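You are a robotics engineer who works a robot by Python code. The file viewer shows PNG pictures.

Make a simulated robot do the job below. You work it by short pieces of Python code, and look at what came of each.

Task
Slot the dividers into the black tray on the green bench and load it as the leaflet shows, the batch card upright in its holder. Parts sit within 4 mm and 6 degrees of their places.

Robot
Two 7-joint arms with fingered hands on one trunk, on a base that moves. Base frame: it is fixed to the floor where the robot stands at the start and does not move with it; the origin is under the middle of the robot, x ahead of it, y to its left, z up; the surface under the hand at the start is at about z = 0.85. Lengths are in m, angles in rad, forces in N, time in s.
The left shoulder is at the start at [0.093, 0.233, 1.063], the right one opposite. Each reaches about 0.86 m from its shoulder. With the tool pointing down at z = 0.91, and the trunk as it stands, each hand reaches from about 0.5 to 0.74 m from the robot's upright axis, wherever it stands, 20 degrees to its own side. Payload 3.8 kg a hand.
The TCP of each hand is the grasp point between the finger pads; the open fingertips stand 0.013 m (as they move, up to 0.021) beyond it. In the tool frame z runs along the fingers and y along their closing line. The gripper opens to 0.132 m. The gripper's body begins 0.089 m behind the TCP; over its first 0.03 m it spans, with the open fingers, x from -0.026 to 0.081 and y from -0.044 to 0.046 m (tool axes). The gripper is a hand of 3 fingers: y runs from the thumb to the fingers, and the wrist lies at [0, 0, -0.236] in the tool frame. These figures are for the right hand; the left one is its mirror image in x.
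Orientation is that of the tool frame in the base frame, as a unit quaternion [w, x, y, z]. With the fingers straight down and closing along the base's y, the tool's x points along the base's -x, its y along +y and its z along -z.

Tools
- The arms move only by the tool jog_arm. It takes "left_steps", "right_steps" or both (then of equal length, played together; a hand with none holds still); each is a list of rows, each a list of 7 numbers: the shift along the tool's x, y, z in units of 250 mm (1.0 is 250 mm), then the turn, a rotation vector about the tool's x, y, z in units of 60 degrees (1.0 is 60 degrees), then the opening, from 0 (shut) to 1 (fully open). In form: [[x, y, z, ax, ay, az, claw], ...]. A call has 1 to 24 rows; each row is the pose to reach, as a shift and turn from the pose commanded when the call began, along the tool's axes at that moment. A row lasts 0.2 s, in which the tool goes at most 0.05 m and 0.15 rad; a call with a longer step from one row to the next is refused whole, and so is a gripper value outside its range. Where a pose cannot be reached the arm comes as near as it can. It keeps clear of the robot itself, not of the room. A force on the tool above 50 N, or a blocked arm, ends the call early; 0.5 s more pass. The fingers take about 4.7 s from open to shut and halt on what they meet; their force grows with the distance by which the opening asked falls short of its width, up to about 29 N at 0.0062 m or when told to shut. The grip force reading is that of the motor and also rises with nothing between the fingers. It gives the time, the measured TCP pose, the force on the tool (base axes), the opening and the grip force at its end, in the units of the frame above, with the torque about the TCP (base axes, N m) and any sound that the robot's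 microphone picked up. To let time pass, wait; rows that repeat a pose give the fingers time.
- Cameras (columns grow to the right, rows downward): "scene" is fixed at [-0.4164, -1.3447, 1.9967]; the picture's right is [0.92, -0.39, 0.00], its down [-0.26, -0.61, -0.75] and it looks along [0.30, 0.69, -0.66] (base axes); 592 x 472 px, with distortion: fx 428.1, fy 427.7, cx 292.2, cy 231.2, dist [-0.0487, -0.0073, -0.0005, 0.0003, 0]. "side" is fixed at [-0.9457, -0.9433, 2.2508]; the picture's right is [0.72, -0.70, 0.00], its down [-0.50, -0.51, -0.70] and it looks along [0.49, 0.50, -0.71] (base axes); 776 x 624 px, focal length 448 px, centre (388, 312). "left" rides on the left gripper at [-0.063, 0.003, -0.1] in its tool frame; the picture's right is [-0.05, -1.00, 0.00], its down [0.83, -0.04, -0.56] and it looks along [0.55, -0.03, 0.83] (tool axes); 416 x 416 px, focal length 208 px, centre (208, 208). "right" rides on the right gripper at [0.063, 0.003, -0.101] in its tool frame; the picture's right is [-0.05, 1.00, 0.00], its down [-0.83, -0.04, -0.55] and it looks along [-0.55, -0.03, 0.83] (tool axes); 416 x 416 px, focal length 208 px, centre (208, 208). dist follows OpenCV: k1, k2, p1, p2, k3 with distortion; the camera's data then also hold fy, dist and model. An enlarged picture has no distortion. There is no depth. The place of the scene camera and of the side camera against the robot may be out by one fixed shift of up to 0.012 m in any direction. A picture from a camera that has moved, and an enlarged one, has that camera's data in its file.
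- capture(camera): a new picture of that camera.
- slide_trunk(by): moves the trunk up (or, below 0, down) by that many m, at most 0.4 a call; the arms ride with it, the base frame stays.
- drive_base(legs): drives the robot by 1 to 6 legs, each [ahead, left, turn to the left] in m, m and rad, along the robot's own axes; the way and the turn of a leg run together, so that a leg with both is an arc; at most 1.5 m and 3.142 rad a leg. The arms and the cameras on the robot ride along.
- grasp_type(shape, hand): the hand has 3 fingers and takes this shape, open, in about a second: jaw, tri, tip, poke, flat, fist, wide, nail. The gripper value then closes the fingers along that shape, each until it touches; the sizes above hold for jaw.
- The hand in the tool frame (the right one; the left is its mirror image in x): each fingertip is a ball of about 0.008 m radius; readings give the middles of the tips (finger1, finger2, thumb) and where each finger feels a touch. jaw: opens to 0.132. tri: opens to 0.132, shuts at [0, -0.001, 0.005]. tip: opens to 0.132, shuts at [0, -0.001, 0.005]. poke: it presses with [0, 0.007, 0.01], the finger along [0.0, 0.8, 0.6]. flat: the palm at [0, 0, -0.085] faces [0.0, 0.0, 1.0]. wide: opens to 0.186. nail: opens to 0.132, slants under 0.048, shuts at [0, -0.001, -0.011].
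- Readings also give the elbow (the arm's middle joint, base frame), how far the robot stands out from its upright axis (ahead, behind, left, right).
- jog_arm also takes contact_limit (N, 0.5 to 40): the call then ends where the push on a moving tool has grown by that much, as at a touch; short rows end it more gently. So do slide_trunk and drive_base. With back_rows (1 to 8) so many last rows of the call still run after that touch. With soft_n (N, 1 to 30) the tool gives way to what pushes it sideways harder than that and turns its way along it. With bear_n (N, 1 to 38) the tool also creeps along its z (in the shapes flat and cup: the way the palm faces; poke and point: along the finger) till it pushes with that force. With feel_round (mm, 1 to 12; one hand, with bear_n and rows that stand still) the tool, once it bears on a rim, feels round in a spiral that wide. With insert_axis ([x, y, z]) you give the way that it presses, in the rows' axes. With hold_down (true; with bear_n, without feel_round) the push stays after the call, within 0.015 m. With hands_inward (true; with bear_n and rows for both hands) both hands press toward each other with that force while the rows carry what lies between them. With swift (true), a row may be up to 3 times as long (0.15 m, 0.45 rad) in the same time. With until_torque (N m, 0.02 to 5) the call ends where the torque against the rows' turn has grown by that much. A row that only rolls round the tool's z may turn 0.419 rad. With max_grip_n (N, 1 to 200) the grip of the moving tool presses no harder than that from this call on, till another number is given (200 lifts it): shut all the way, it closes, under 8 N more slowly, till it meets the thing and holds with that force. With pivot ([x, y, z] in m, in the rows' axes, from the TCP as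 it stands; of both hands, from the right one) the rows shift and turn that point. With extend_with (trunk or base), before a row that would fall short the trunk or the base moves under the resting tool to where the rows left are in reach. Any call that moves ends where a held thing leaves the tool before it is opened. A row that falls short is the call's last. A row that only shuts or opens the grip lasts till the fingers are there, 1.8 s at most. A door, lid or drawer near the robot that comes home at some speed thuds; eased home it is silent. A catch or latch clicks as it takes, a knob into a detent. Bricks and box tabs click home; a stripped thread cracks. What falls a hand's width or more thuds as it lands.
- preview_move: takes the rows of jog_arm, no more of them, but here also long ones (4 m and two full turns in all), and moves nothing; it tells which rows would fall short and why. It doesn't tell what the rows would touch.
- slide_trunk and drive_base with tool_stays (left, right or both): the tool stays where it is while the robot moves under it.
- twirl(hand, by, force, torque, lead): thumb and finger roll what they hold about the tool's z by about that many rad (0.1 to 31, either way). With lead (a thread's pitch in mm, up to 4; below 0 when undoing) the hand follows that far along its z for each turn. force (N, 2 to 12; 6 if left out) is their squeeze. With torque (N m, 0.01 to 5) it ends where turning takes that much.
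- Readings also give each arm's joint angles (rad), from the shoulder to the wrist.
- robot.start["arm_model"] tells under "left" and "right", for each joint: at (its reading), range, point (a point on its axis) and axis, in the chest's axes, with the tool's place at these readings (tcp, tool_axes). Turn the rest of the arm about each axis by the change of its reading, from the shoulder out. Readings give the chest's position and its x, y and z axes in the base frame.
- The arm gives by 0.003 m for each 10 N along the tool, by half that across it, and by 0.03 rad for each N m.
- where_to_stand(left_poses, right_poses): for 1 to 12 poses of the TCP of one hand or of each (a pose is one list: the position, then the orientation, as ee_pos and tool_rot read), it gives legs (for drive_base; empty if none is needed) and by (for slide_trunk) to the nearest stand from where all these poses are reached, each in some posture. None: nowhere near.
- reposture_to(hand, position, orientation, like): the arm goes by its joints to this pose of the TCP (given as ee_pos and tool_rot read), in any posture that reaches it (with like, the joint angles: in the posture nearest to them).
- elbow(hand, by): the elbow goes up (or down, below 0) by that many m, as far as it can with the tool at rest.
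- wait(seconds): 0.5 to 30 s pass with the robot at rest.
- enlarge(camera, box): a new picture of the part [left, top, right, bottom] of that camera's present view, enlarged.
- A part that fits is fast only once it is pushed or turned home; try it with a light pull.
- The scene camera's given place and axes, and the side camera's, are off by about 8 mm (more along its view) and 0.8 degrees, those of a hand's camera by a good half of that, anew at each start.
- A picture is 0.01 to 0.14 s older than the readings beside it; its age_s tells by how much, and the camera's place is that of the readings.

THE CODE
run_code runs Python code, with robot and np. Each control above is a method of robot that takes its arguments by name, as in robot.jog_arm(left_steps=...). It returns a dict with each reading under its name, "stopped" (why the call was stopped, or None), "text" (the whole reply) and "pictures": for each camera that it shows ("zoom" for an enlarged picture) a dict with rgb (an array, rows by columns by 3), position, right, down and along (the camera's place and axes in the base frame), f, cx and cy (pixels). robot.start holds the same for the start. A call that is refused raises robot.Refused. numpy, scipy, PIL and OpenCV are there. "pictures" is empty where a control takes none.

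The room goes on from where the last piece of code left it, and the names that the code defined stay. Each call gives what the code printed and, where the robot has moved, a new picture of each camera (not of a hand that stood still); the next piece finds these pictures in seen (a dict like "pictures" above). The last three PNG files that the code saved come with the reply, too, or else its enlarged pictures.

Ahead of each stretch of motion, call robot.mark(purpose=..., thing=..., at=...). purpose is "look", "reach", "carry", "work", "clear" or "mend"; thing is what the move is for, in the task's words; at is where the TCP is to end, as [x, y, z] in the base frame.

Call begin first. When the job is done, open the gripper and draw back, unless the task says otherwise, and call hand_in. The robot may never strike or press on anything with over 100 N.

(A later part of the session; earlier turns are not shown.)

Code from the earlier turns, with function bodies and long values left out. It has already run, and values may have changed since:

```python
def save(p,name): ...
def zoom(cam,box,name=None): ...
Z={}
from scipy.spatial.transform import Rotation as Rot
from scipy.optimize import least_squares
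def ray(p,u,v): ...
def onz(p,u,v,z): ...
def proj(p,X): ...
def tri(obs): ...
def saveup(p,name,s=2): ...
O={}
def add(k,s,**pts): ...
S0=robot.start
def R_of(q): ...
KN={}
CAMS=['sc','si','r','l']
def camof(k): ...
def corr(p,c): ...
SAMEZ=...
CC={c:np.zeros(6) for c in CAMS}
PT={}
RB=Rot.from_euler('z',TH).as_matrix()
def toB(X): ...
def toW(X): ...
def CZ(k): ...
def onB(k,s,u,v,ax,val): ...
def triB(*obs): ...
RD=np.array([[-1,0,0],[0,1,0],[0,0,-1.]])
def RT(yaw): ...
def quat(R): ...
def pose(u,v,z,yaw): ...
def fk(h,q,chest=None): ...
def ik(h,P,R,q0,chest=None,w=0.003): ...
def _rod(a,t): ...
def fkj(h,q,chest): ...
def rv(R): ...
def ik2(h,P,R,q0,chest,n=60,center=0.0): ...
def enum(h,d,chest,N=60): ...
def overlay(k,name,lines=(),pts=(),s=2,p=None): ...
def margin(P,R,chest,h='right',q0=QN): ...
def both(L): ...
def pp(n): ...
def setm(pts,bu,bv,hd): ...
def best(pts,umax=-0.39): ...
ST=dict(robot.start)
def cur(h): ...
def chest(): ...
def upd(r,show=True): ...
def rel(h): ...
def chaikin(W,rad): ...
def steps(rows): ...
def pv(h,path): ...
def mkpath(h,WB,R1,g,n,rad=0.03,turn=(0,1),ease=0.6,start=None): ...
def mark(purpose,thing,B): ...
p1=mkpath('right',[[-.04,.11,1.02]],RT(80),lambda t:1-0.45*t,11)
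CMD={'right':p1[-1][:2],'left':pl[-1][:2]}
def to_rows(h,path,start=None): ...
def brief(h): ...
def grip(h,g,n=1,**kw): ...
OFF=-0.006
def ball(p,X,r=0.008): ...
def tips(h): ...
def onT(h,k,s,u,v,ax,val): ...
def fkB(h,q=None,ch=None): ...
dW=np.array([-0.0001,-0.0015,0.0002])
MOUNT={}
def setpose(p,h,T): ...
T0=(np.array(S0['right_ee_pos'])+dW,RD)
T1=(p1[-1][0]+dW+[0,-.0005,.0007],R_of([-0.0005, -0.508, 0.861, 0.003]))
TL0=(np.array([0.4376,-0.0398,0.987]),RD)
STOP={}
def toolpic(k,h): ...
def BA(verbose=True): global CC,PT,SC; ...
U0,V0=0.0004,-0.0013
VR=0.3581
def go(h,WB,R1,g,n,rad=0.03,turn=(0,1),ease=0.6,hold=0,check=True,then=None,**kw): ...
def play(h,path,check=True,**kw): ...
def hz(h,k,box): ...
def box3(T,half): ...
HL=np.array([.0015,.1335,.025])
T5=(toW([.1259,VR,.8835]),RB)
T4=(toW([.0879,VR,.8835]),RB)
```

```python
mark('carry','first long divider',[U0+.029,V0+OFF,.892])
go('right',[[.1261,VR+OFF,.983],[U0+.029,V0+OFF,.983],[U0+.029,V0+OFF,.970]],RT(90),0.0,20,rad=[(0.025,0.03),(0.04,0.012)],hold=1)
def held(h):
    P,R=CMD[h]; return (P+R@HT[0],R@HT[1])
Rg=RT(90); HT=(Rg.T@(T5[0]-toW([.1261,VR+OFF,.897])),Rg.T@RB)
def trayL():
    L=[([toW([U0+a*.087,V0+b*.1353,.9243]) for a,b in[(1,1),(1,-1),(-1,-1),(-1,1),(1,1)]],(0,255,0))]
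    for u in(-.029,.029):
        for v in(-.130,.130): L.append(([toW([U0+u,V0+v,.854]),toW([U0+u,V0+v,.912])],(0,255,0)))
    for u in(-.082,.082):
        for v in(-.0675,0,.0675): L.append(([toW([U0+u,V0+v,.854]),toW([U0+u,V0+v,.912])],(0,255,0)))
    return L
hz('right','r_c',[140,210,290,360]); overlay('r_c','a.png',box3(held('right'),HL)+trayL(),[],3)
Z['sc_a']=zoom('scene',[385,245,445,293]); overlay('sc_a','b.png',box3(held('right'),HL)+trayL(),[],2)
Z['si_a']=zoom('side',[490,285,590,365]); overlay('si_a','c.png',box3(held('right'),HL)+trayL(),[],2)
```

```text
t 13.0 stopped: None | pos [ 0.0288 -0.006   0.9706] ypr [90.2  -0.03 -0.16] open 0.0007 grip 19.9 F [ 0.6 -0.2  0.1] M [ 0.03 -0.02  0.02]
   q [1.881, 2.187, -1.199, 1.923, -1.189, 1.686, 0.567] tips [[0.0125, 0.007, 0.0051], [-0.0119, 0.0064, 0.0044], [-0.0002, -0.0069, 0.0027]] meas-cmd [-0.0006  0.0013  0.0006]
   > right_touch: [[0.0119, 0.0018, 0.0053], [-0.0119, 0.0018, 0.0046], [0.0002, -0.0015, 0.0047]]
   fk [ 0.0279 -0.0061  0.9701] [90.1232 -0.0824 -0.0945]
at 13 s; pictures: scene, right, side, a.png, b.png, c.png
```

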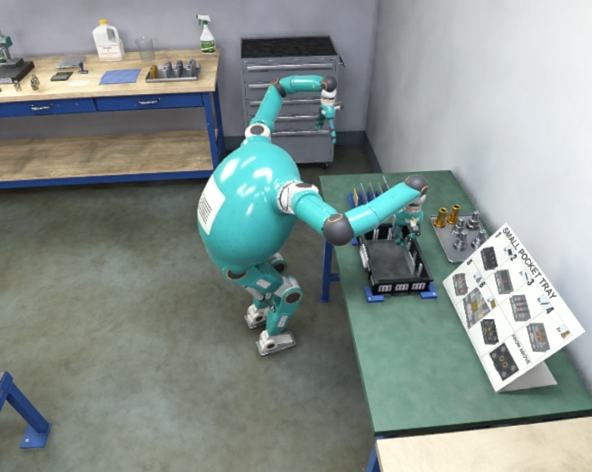

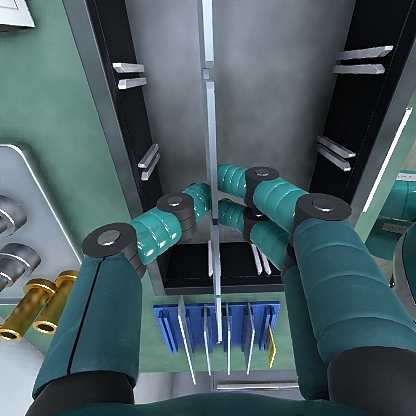

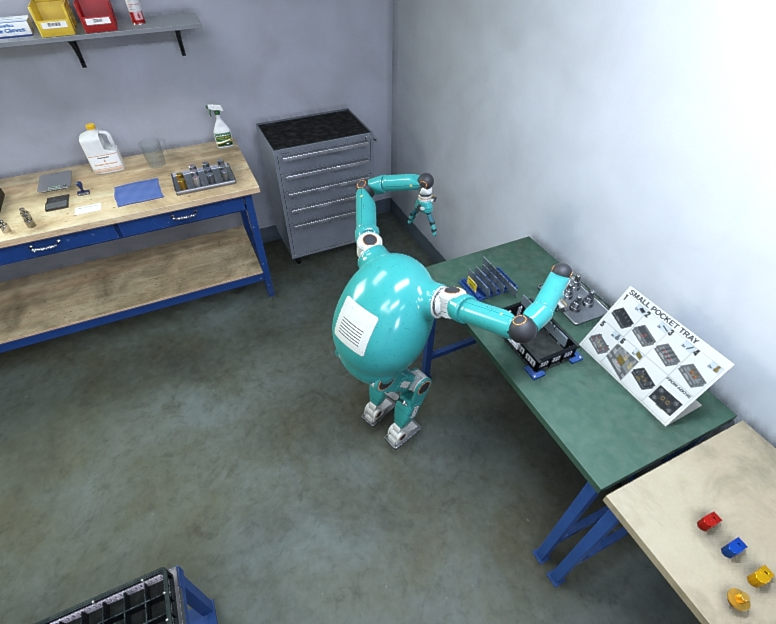

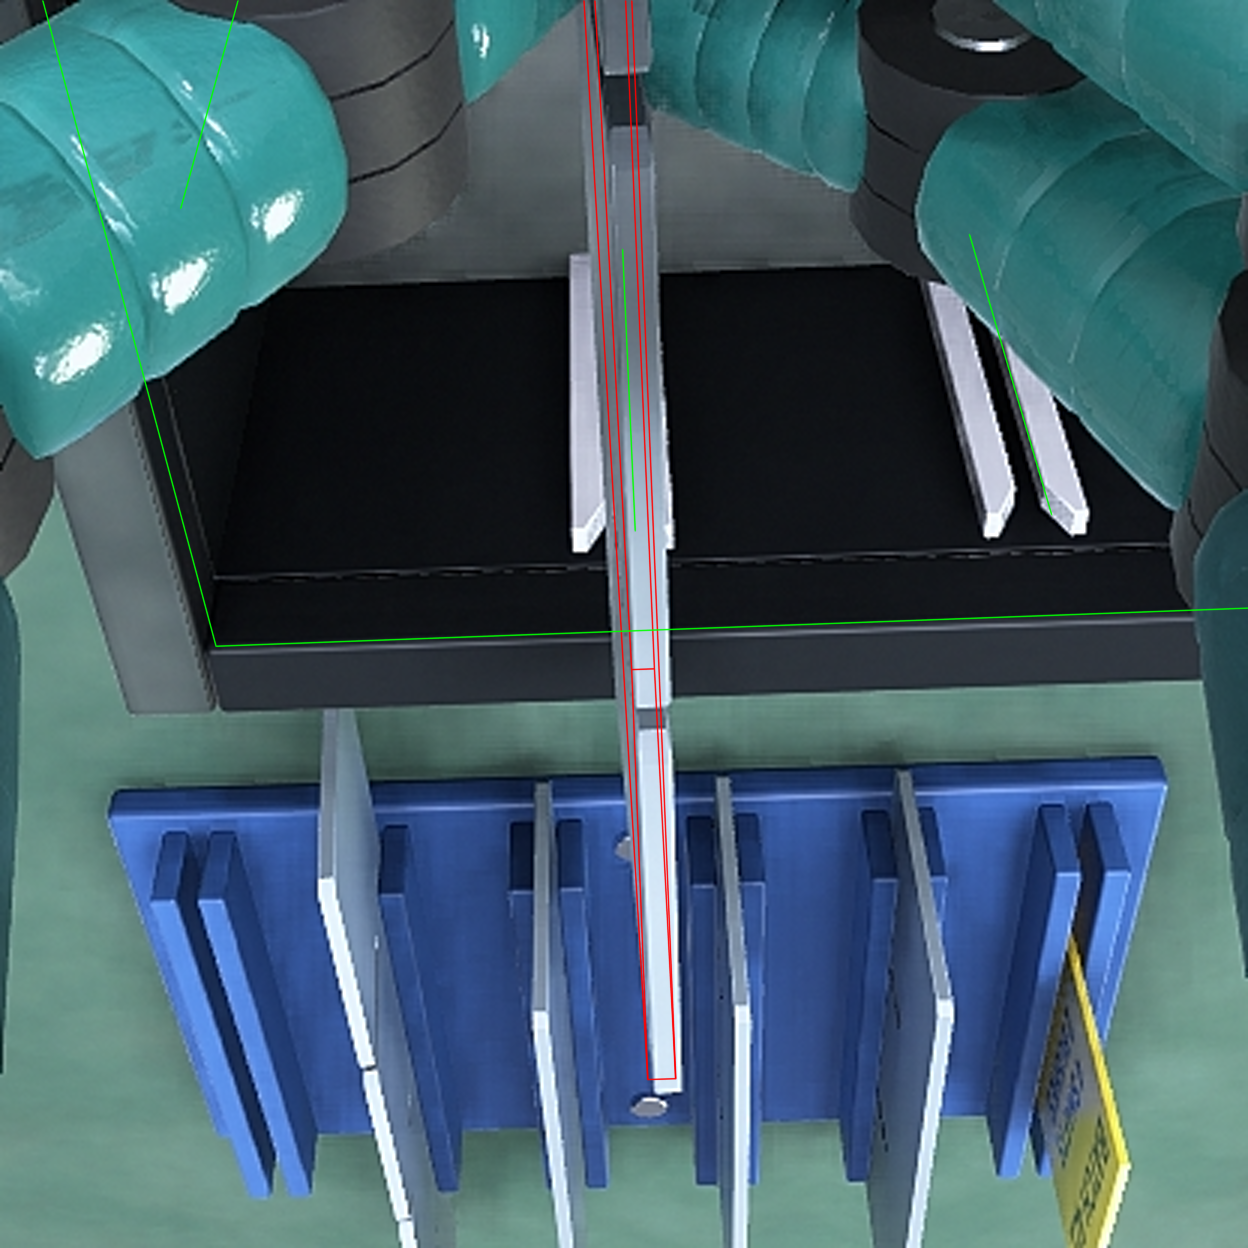

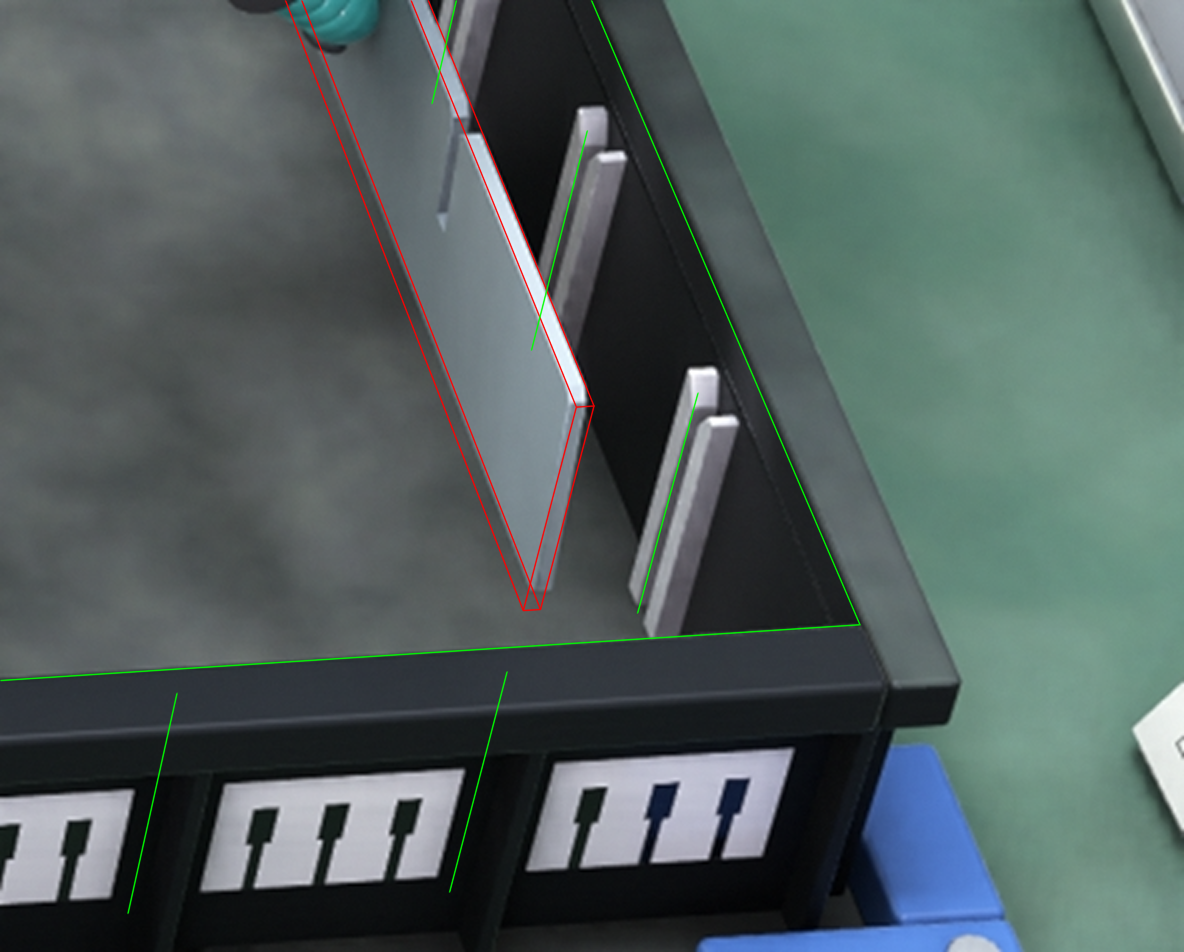

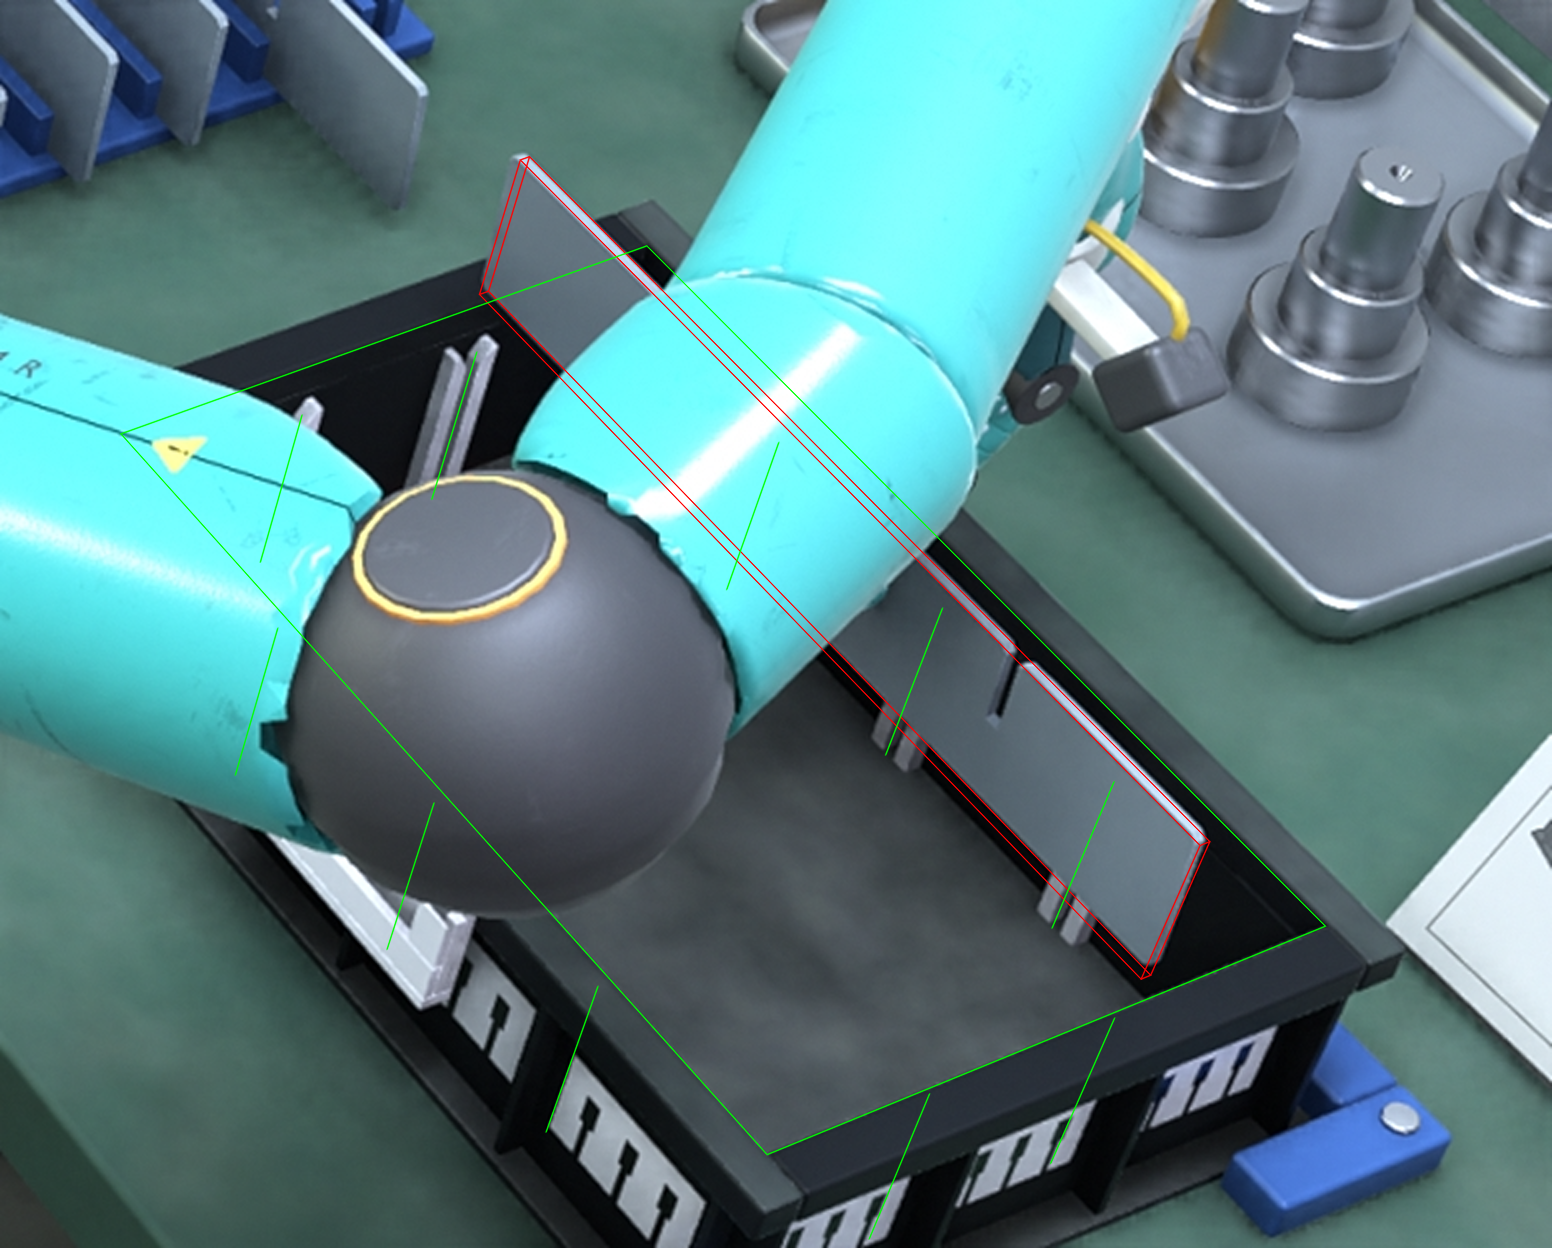

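```python
go('right',[[U0+.029,V0+OFF-.0005,.963],[U0+.0293,V0+OFF-.0005,.94],[U0+.030,V0+OFF-.0005,.890]],RT(90),0.0,17,rad=0.003,ease=0.3,contact_limit=5)
Z['sc_a']=zoom('scene',[355,215,445,293]); overlay('sc_a','b.png',box3((toW([U0+.029,V0,.879]),RB),HL),[],2)
```

```text
t 17.5 stopped: stopped in row 17 (right hand): the force on the tool changed by as much as was asked; the commanded pose now lies on the row's line, as far along as the tool got | pos [ 0.0305 -0.0066  0.891 ] ypr [90.2  -0.03 -0.16] open 0.0 grip 19.4 F [-0.6 -0.5  1.5] M [ 0.01  0.01 -0.02]
   q [1.815, 2.196, -1.386, 2.009, -1.265, 1.433, 0.564] tips [[0.0117, 0.0065, 0.0035], [-0.0117, 0.0075, 0.0044], [0.0001, -0.007, 0.0042]] meas-cmd [0. 0. 0.]
   > right_touch: [[0.0126, 0.001, 0.0045], [-0.0118, 0.0018, 0.004], [-0.0002, -0.0009, 0.0034]]
   > stopped in row 17 (right hand): the force on the tool changed by as much as was asked; the commanded pose now lies on the row's line, as far along as the tool got
   fk [ 0.0291 -0.0074  0.8912] [90.1347 -0.0781 -0.1194]
at 18 s; pictures: scene, right, side, b.png
```

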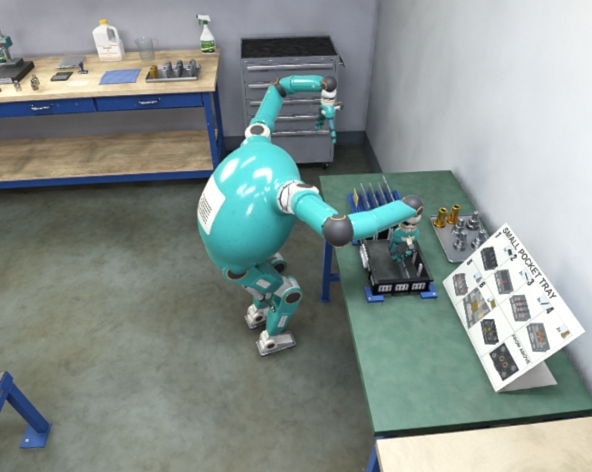

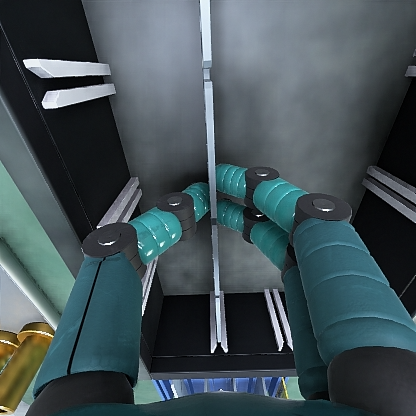

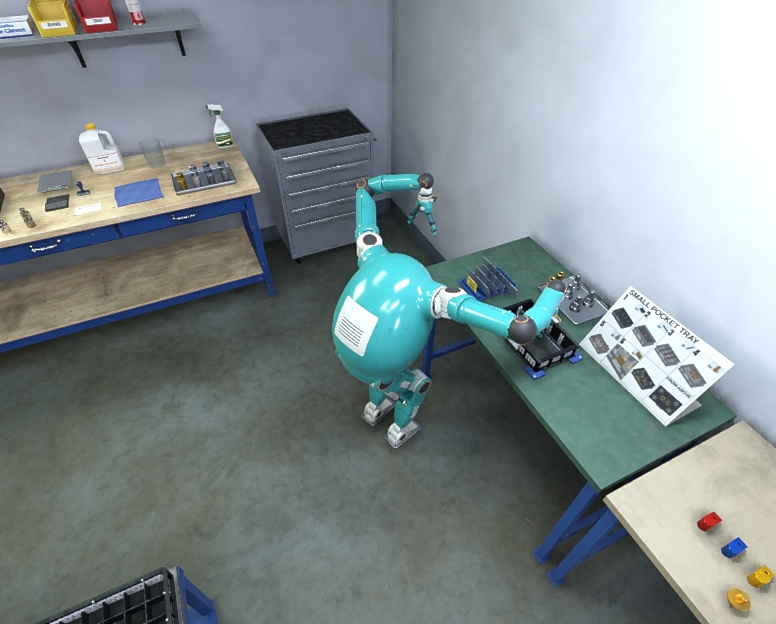

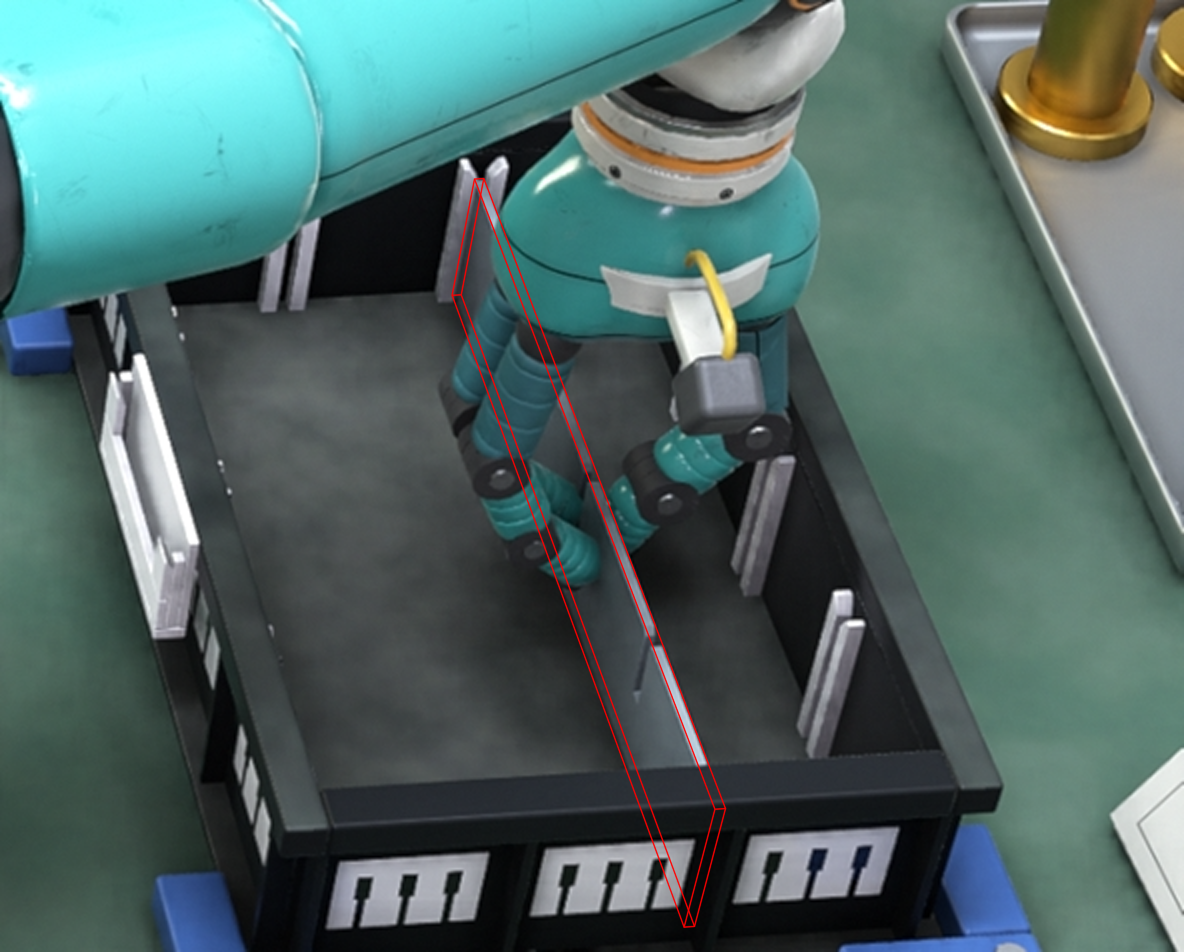

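```python
CMD['right']=(toW([U0+.030,V0+OFF-.0005,.891]),RT(90))
def play(h,path,check=True,**kw):
    rows=to_rows(h,path,CMD[h])
    if check:
        t=robot.preview_move(**{h+'_steps':rows})['text']
        if 'every row is in reach' not in t: print(t); raise RuntimeError('not in reach')
    r=upd(robot.jog_arm(**{h+'_steps':rows},**kw),False)
    if r['stopped']:
        X=(cur(h)[0]+toW(fkB(h)[0]))/2; W=[CMD[h]]+[p[:2] for p in path]; best=None
        for a,b in zip(W[:-1],W[1:]):
            d=b[0]-a[0]; t=np.clip((X-a[0])@d/(d@d+1e-12),0,1); Q=a[0]+t*d
            if best is None or np.linalg.norm(Q-X)<best[0]: best=(np.linalg.norm(Q-X),Q,a[1]@Rot.from_rotvec(t*rv(a[1].T@b[1])).as_matrix())
        CMD[h]=best[1:]
    else: CMD[h]=path[-1][:2]
    brief(h); print('   fk',*fkB(h),'cmd',toB(CMD[h][0])); return r
def notchL(u):
    return [([toW([U0+u,V0+v+a,z]) for a,z in[(-.002,.904),(-.002,.879),(.002,.879),(.002,.904)]],(255,255,0)) for v in(-.0675,0,.0675)]
hz('right','r_c',[20,20,250,250]); overlay('r_c','a.png',notchL(.029)+trayL(),[],3)
hz('right','r_d',[180,140,400,360]); overlay('r_d','b.png',box3((toW([U0+.029,V0,.879]),RB),HL)+trayL(),[],3)
```

```text
at 18 s; pictures: a.png, b.png
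```

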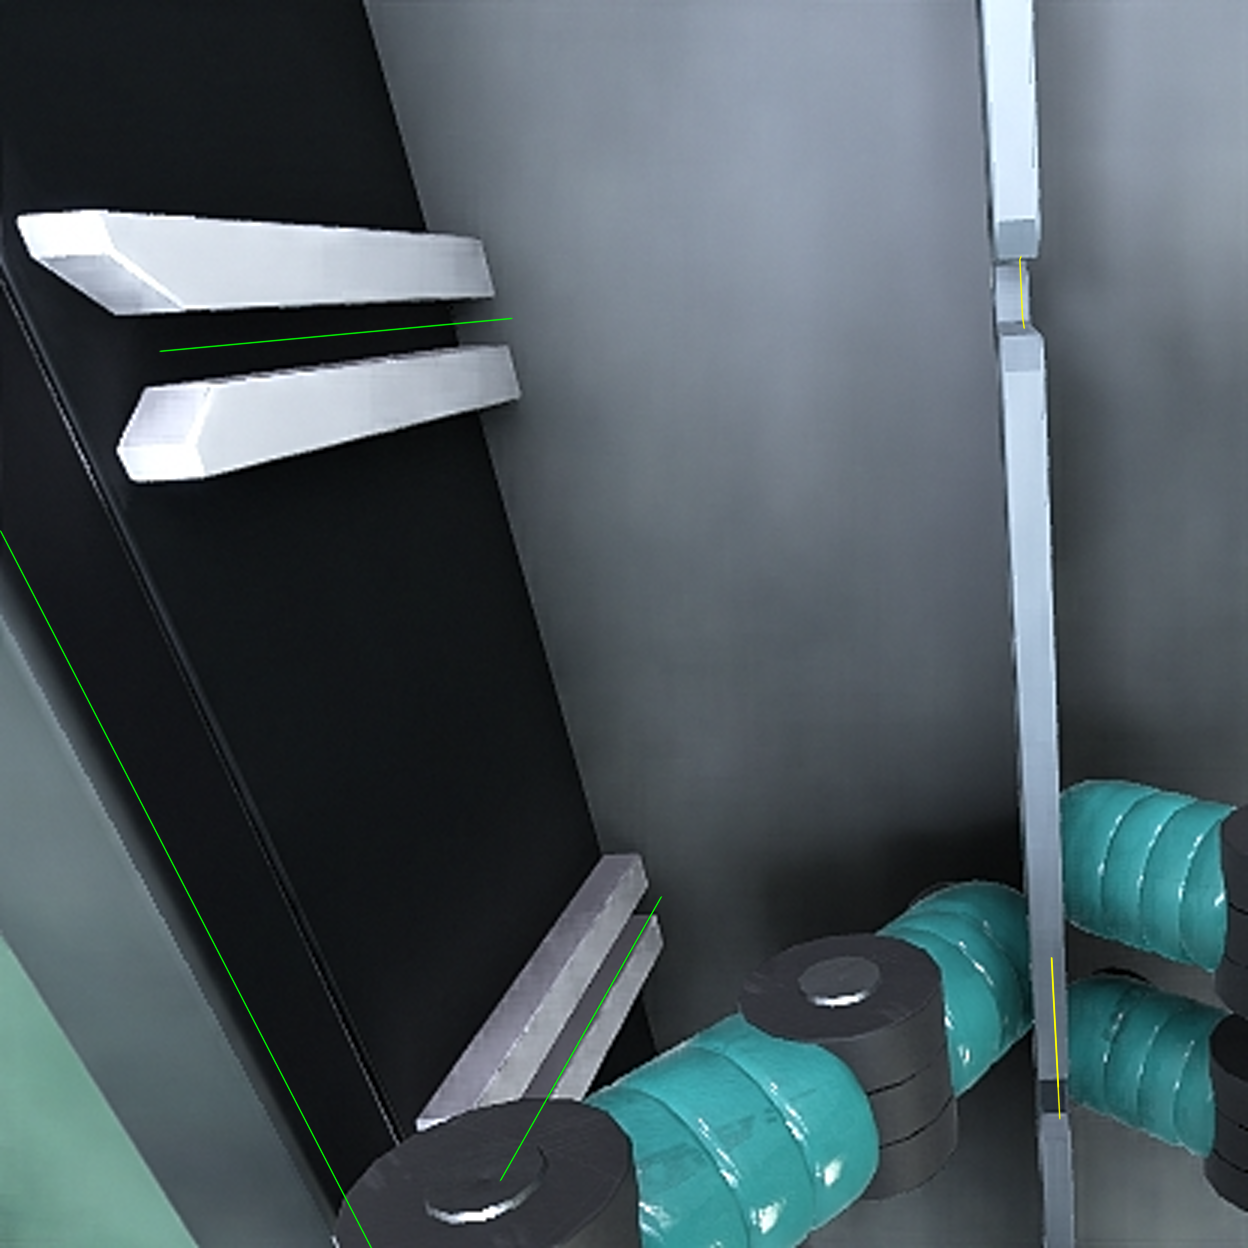

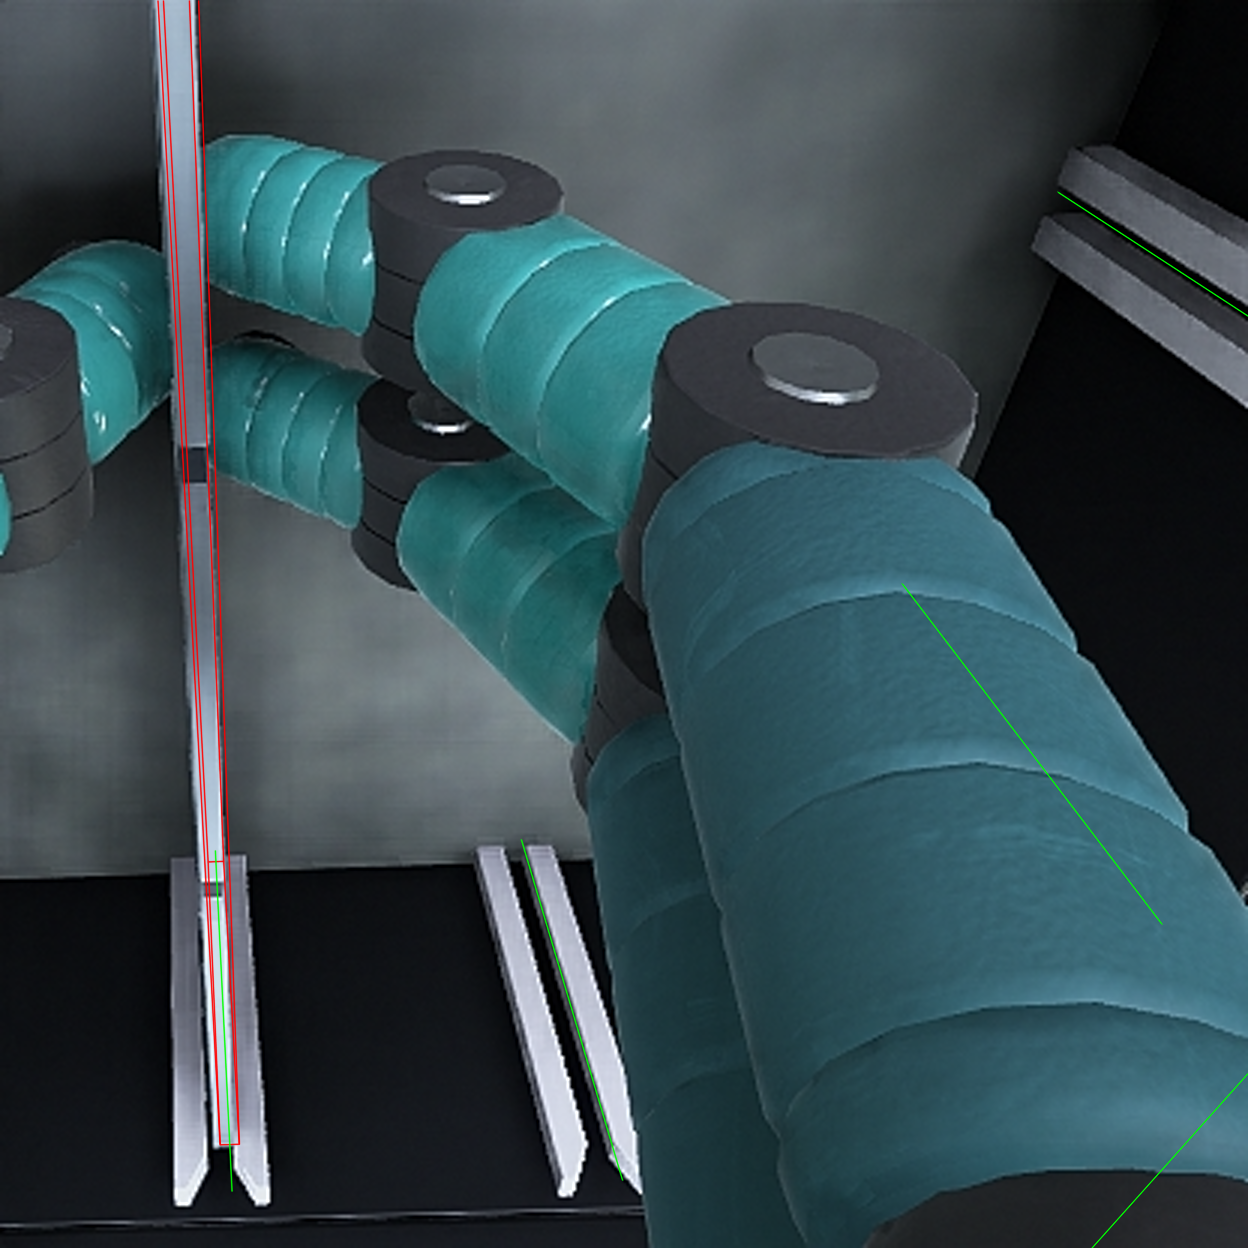

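```python
GO=0.095
mark('clear','first long divider',[U0+.030,V0+OFF,.95])
grip('right',GO)
mark('reach','second long divider',[.087,VR+OFF,.903])
go('right',[[U0+.030,V0+OFF-.0005,.958],[.087,VR+OFF,.958],[.087,VR+OFF,.928]],RT(90),GO,17,rad=[(0.035,0.05),(0.06,0.025)])
hz('right','r_c',[130,60,370,300]); overlay('r_c','a.png',box3(T4,HL),[],3)
```

```text
t 18.9 stopped: None | pos [ 0.0305 -0.0066  0.8907] ypr [90.2  -0.03 -0.16] open 0.0135 grip 0.1 F [-0.2  0.  -0.4] M [ 0.01 -0.01  0.01]
   q [1.815, 2.196, -1.388, 2.009, -1.265, 1.433, 0.565] tips [[0.0122, 0.0139, 0.0055], [-0.0125, 0.014, 0.0053], [-0.0005, -0.0149, 0.0052]] meas-cmd [ 0.0001  0.0012 -0.0003]
   > left_mean force: [0.19, 0.13, -0.06]
   > right_mean force: [-0.04, 0.15, 0.21]
t 22.6 stopped: None | pos [0.0873 0.3526 0.9283] ypr [90.2  -0.03 -0.16] open 0.0135 grip 0.0 F [-0.6  0.2  0.3] M [-0.01  0.03  0.  ]
   q [2.046, 1.148, -1.183, 1.693, -1.388, 1.724, 1.363] tips [[0.0122, 0.0139, 0.0055], [-0.0125, 0.014, 0.0053], [-0.0005, -0.0149, 0.0052]] meas-cmd [0.0003 0.0005 0.0003]
   fk [0.0866 0.3534 0.9282] [90.0693 -0.0945 -0.0574] cmd [0.087  0.3521 0.928 ]
at 23 s; pictures: scene, right, side, a.png
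```

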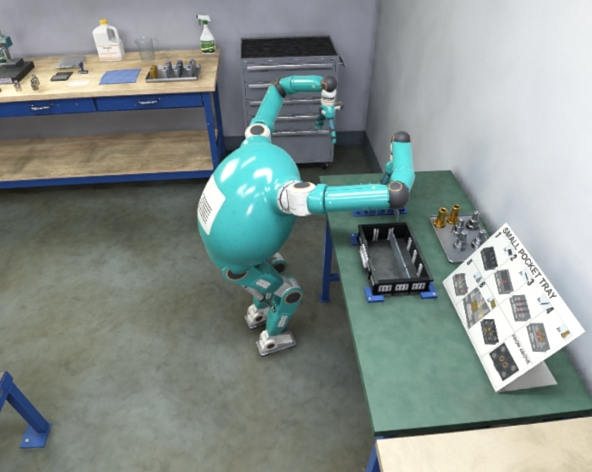

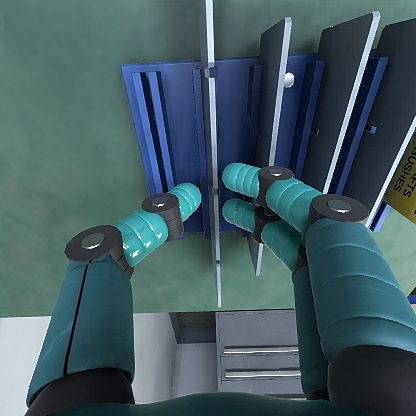

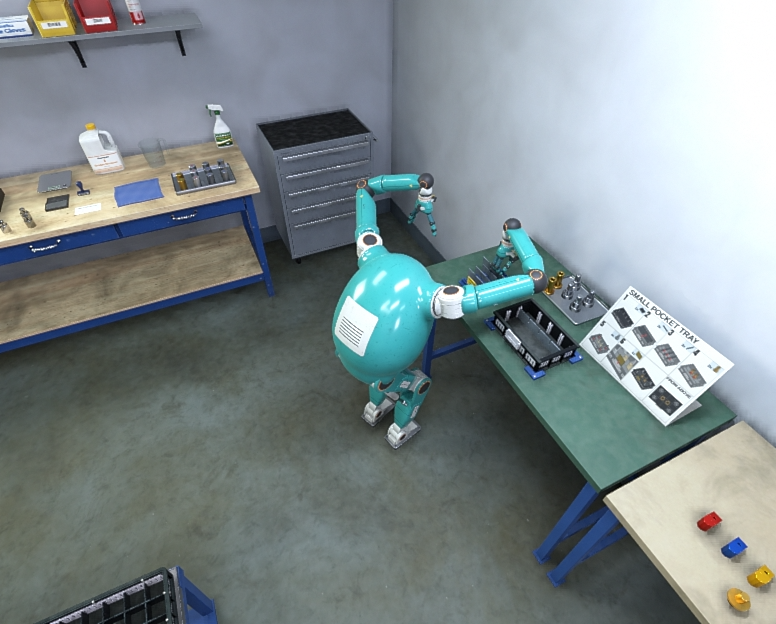

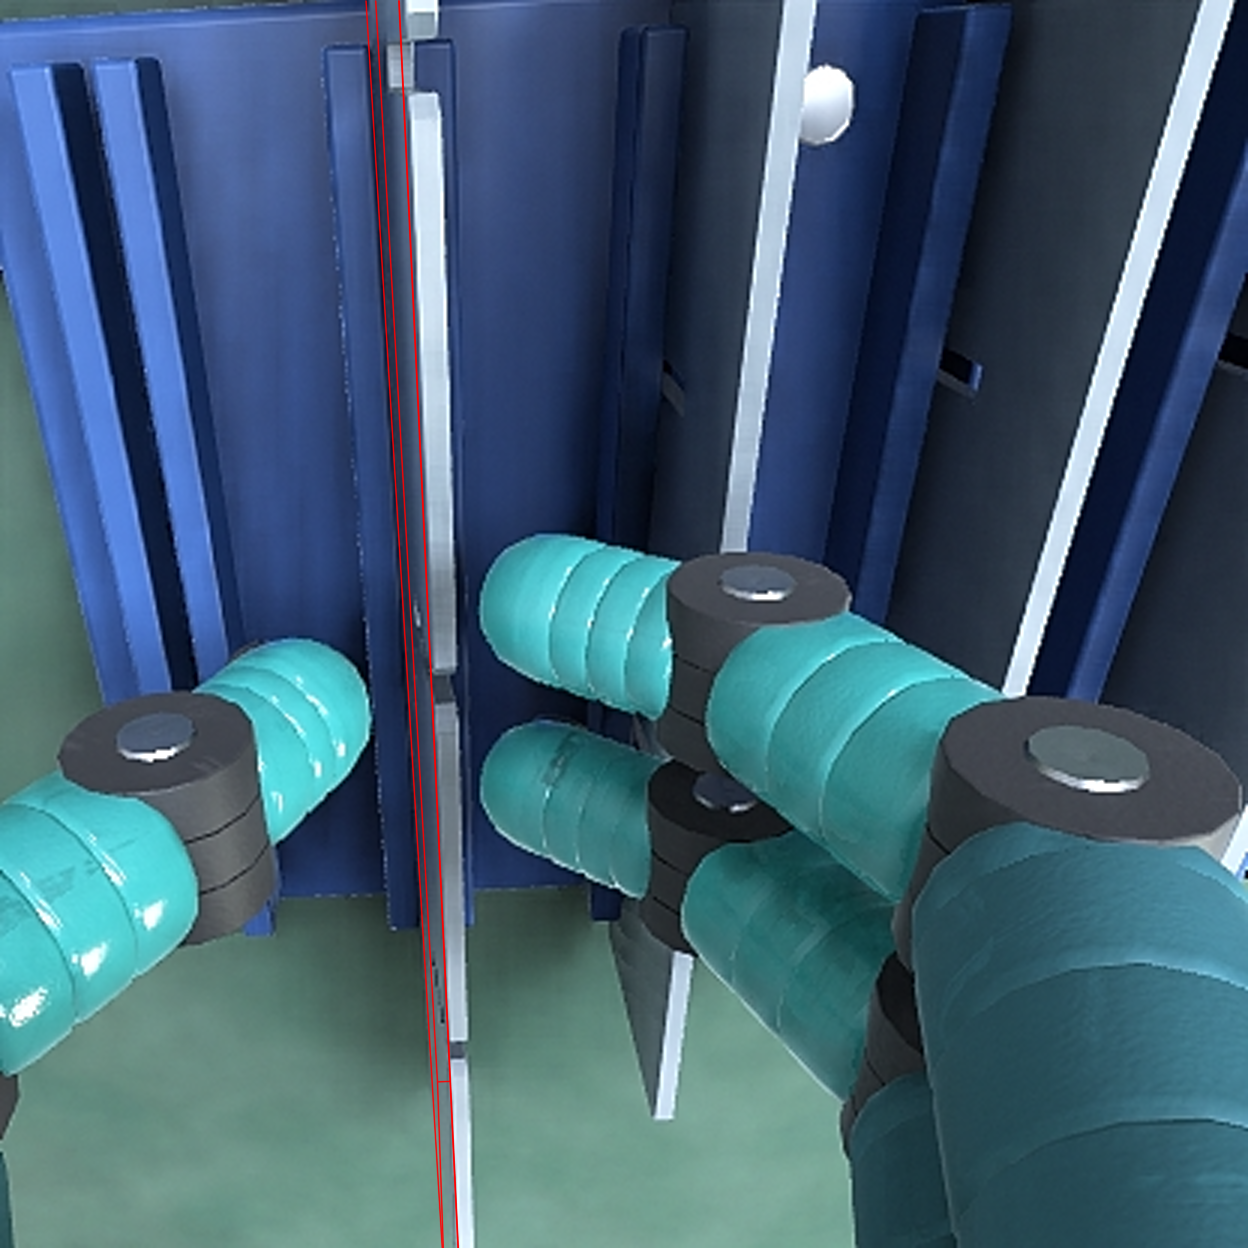

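```python
print('notch',onB('r_c',3,422,12,2,.9085),onB('r_c',3,425,120,2,.9085))
go('right',[[.0872,VR+OFF,.913],[.0884,VR+OFF,.903]],RT(90),GO,4,rad=0.005,then=0.0)
hz('right','r_c',[100,0,416,350]); overlay('r_c','a.png',box3(T4,HL),[],3)
```

```text
notch [0.0843 0.2869 0.9085] [0.0844 0.2954 0.9085]
t 25.2 stopped: None | pos [0.0878 0.3533 0.903 ] ypr [90.2  -0.03 -0.16] open 0.0011 grip 19.4 F [ 0.2 -0.5 -0.2] M [ 0.   -0.03  0.  ]
   q [2.002, 1.148, -1.196, 1.716, -1.421, 1.682, 1.367] tips [[0.0125, 0.0076, 0.0039], [-0.0116, 0.0079, 0.0035], [-0.0004, -0.0064, 0.0028]] meas-cmd [-0.0006  0.0012  0.    ]
   > right_touch: [[0.0116, 0.0033, 0.004], [-0.0108, 0.0032, 0.0039], [0.0003, 0.0, 0.0037]]
   fk [0.0869 0.3528 0.9033] [90.1271 -0.1221 -0.151 ] cmd [0.0884 0.3521 0.903 ]
at 25 s; pictures: scene, right, side, a.png
```

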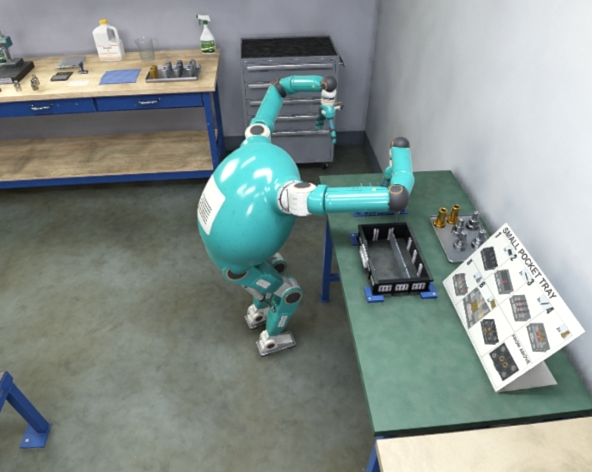

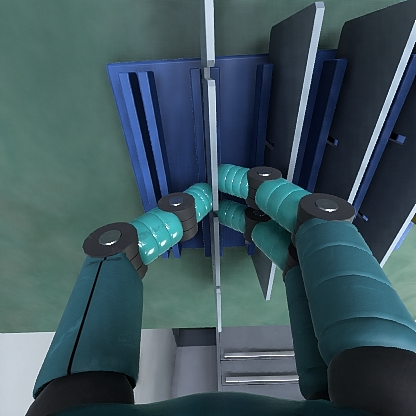

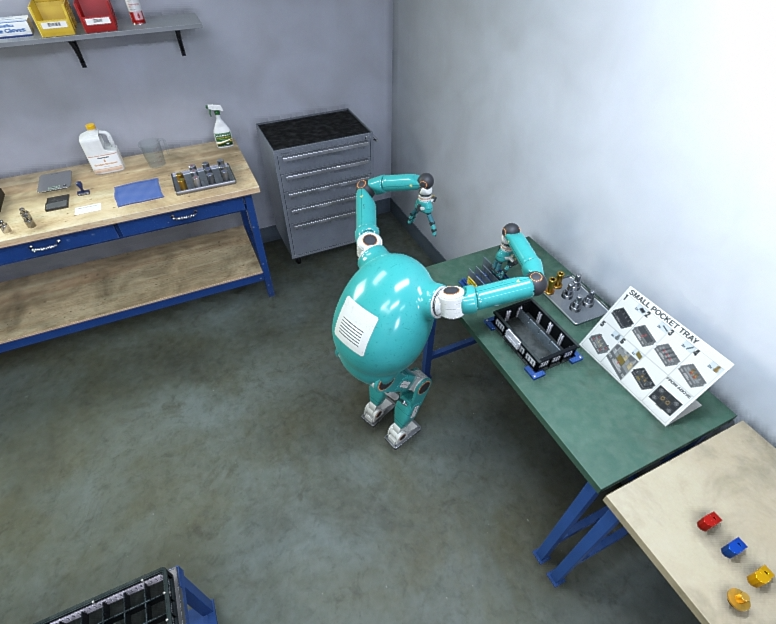

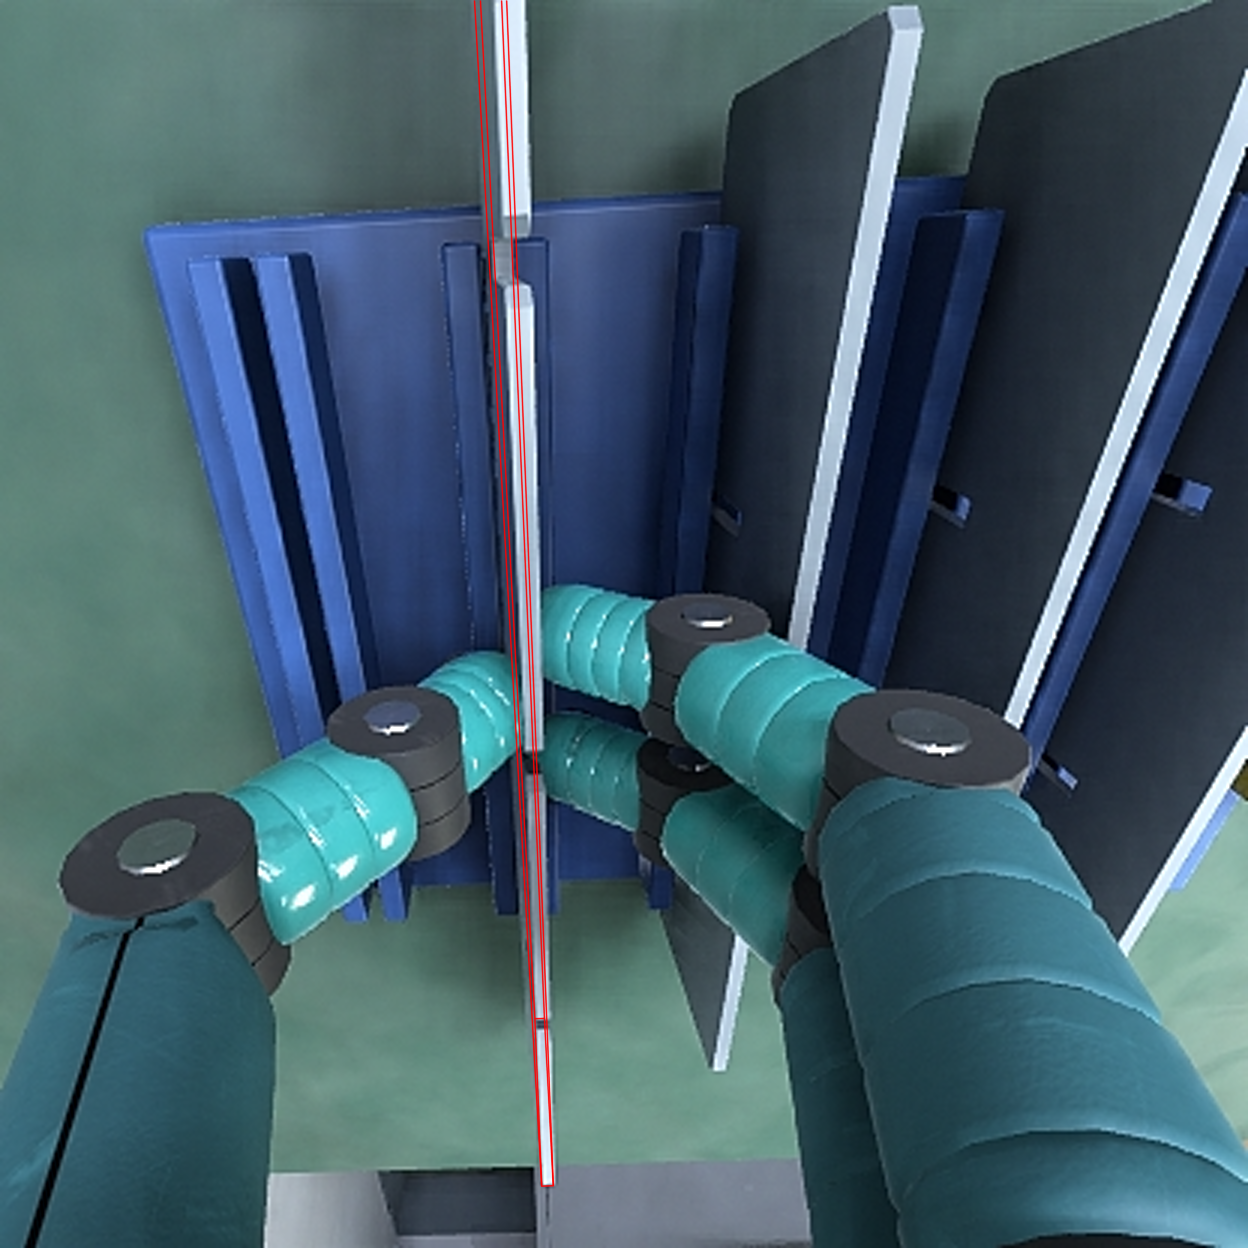

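```python
HT=(Rg.T@(T4[0]-CMD['right'][0]),Rg.T@RB)
mark('carry','second long divider',[U0-.029,V0+OFF,.898])
go('right',[[.0884,VR+OFF,.989],[U0-.029,V0+OFF,.989],[U0-.029,V0+OFF,.976]],RT(90),0.0,20,rad=[(0.022,0.03),(0.04,0.012)],hold=1)
hz('right','r_c',[140,210,290,360]); overlay('r_c','a.png',trayL(),[],3)
Z['sc_a']=zoom('scene',[375,245,435,293]); overlay('sc_a','b.png',box3((toW([U0-.029,V0,.9565]),RB),HL)+trayL(),[],2)
```

```text
t 29.7 stopped: None | pos [-0.028  -0.0062  0.9759] ypr [90.2  -0.03 -0.16] open 0.0013 grip 19.8 F [-0.1 -0.  -0.2] M [-0.01 -0.    0.01]
   q [1.965, 2.346, -1.229, 2.107, -1.14, 1.709, 0.602] tips [[0.0125, 0.0076, 0.0039], [-0.0116, 0.0079, 0.0035], [-0.0004, -0.0064, 0.0028]] meas-cmd [ 0.0006  0.0011 -0.0001]
   > right_touch: [[0.0113, 0.0038, 0.0043], [-0.0119, 0.0039, 0.0034], [-0.0002, 0.0002, 0.0037]]
   fk [-0.029  -0.0062  0.9748] [90.1241  0.0444 -0.0957] cmd [-0.0286 -0.0073  0.976 ]
at 30 s; pictures: scene, right, side, a.png, b.png
```

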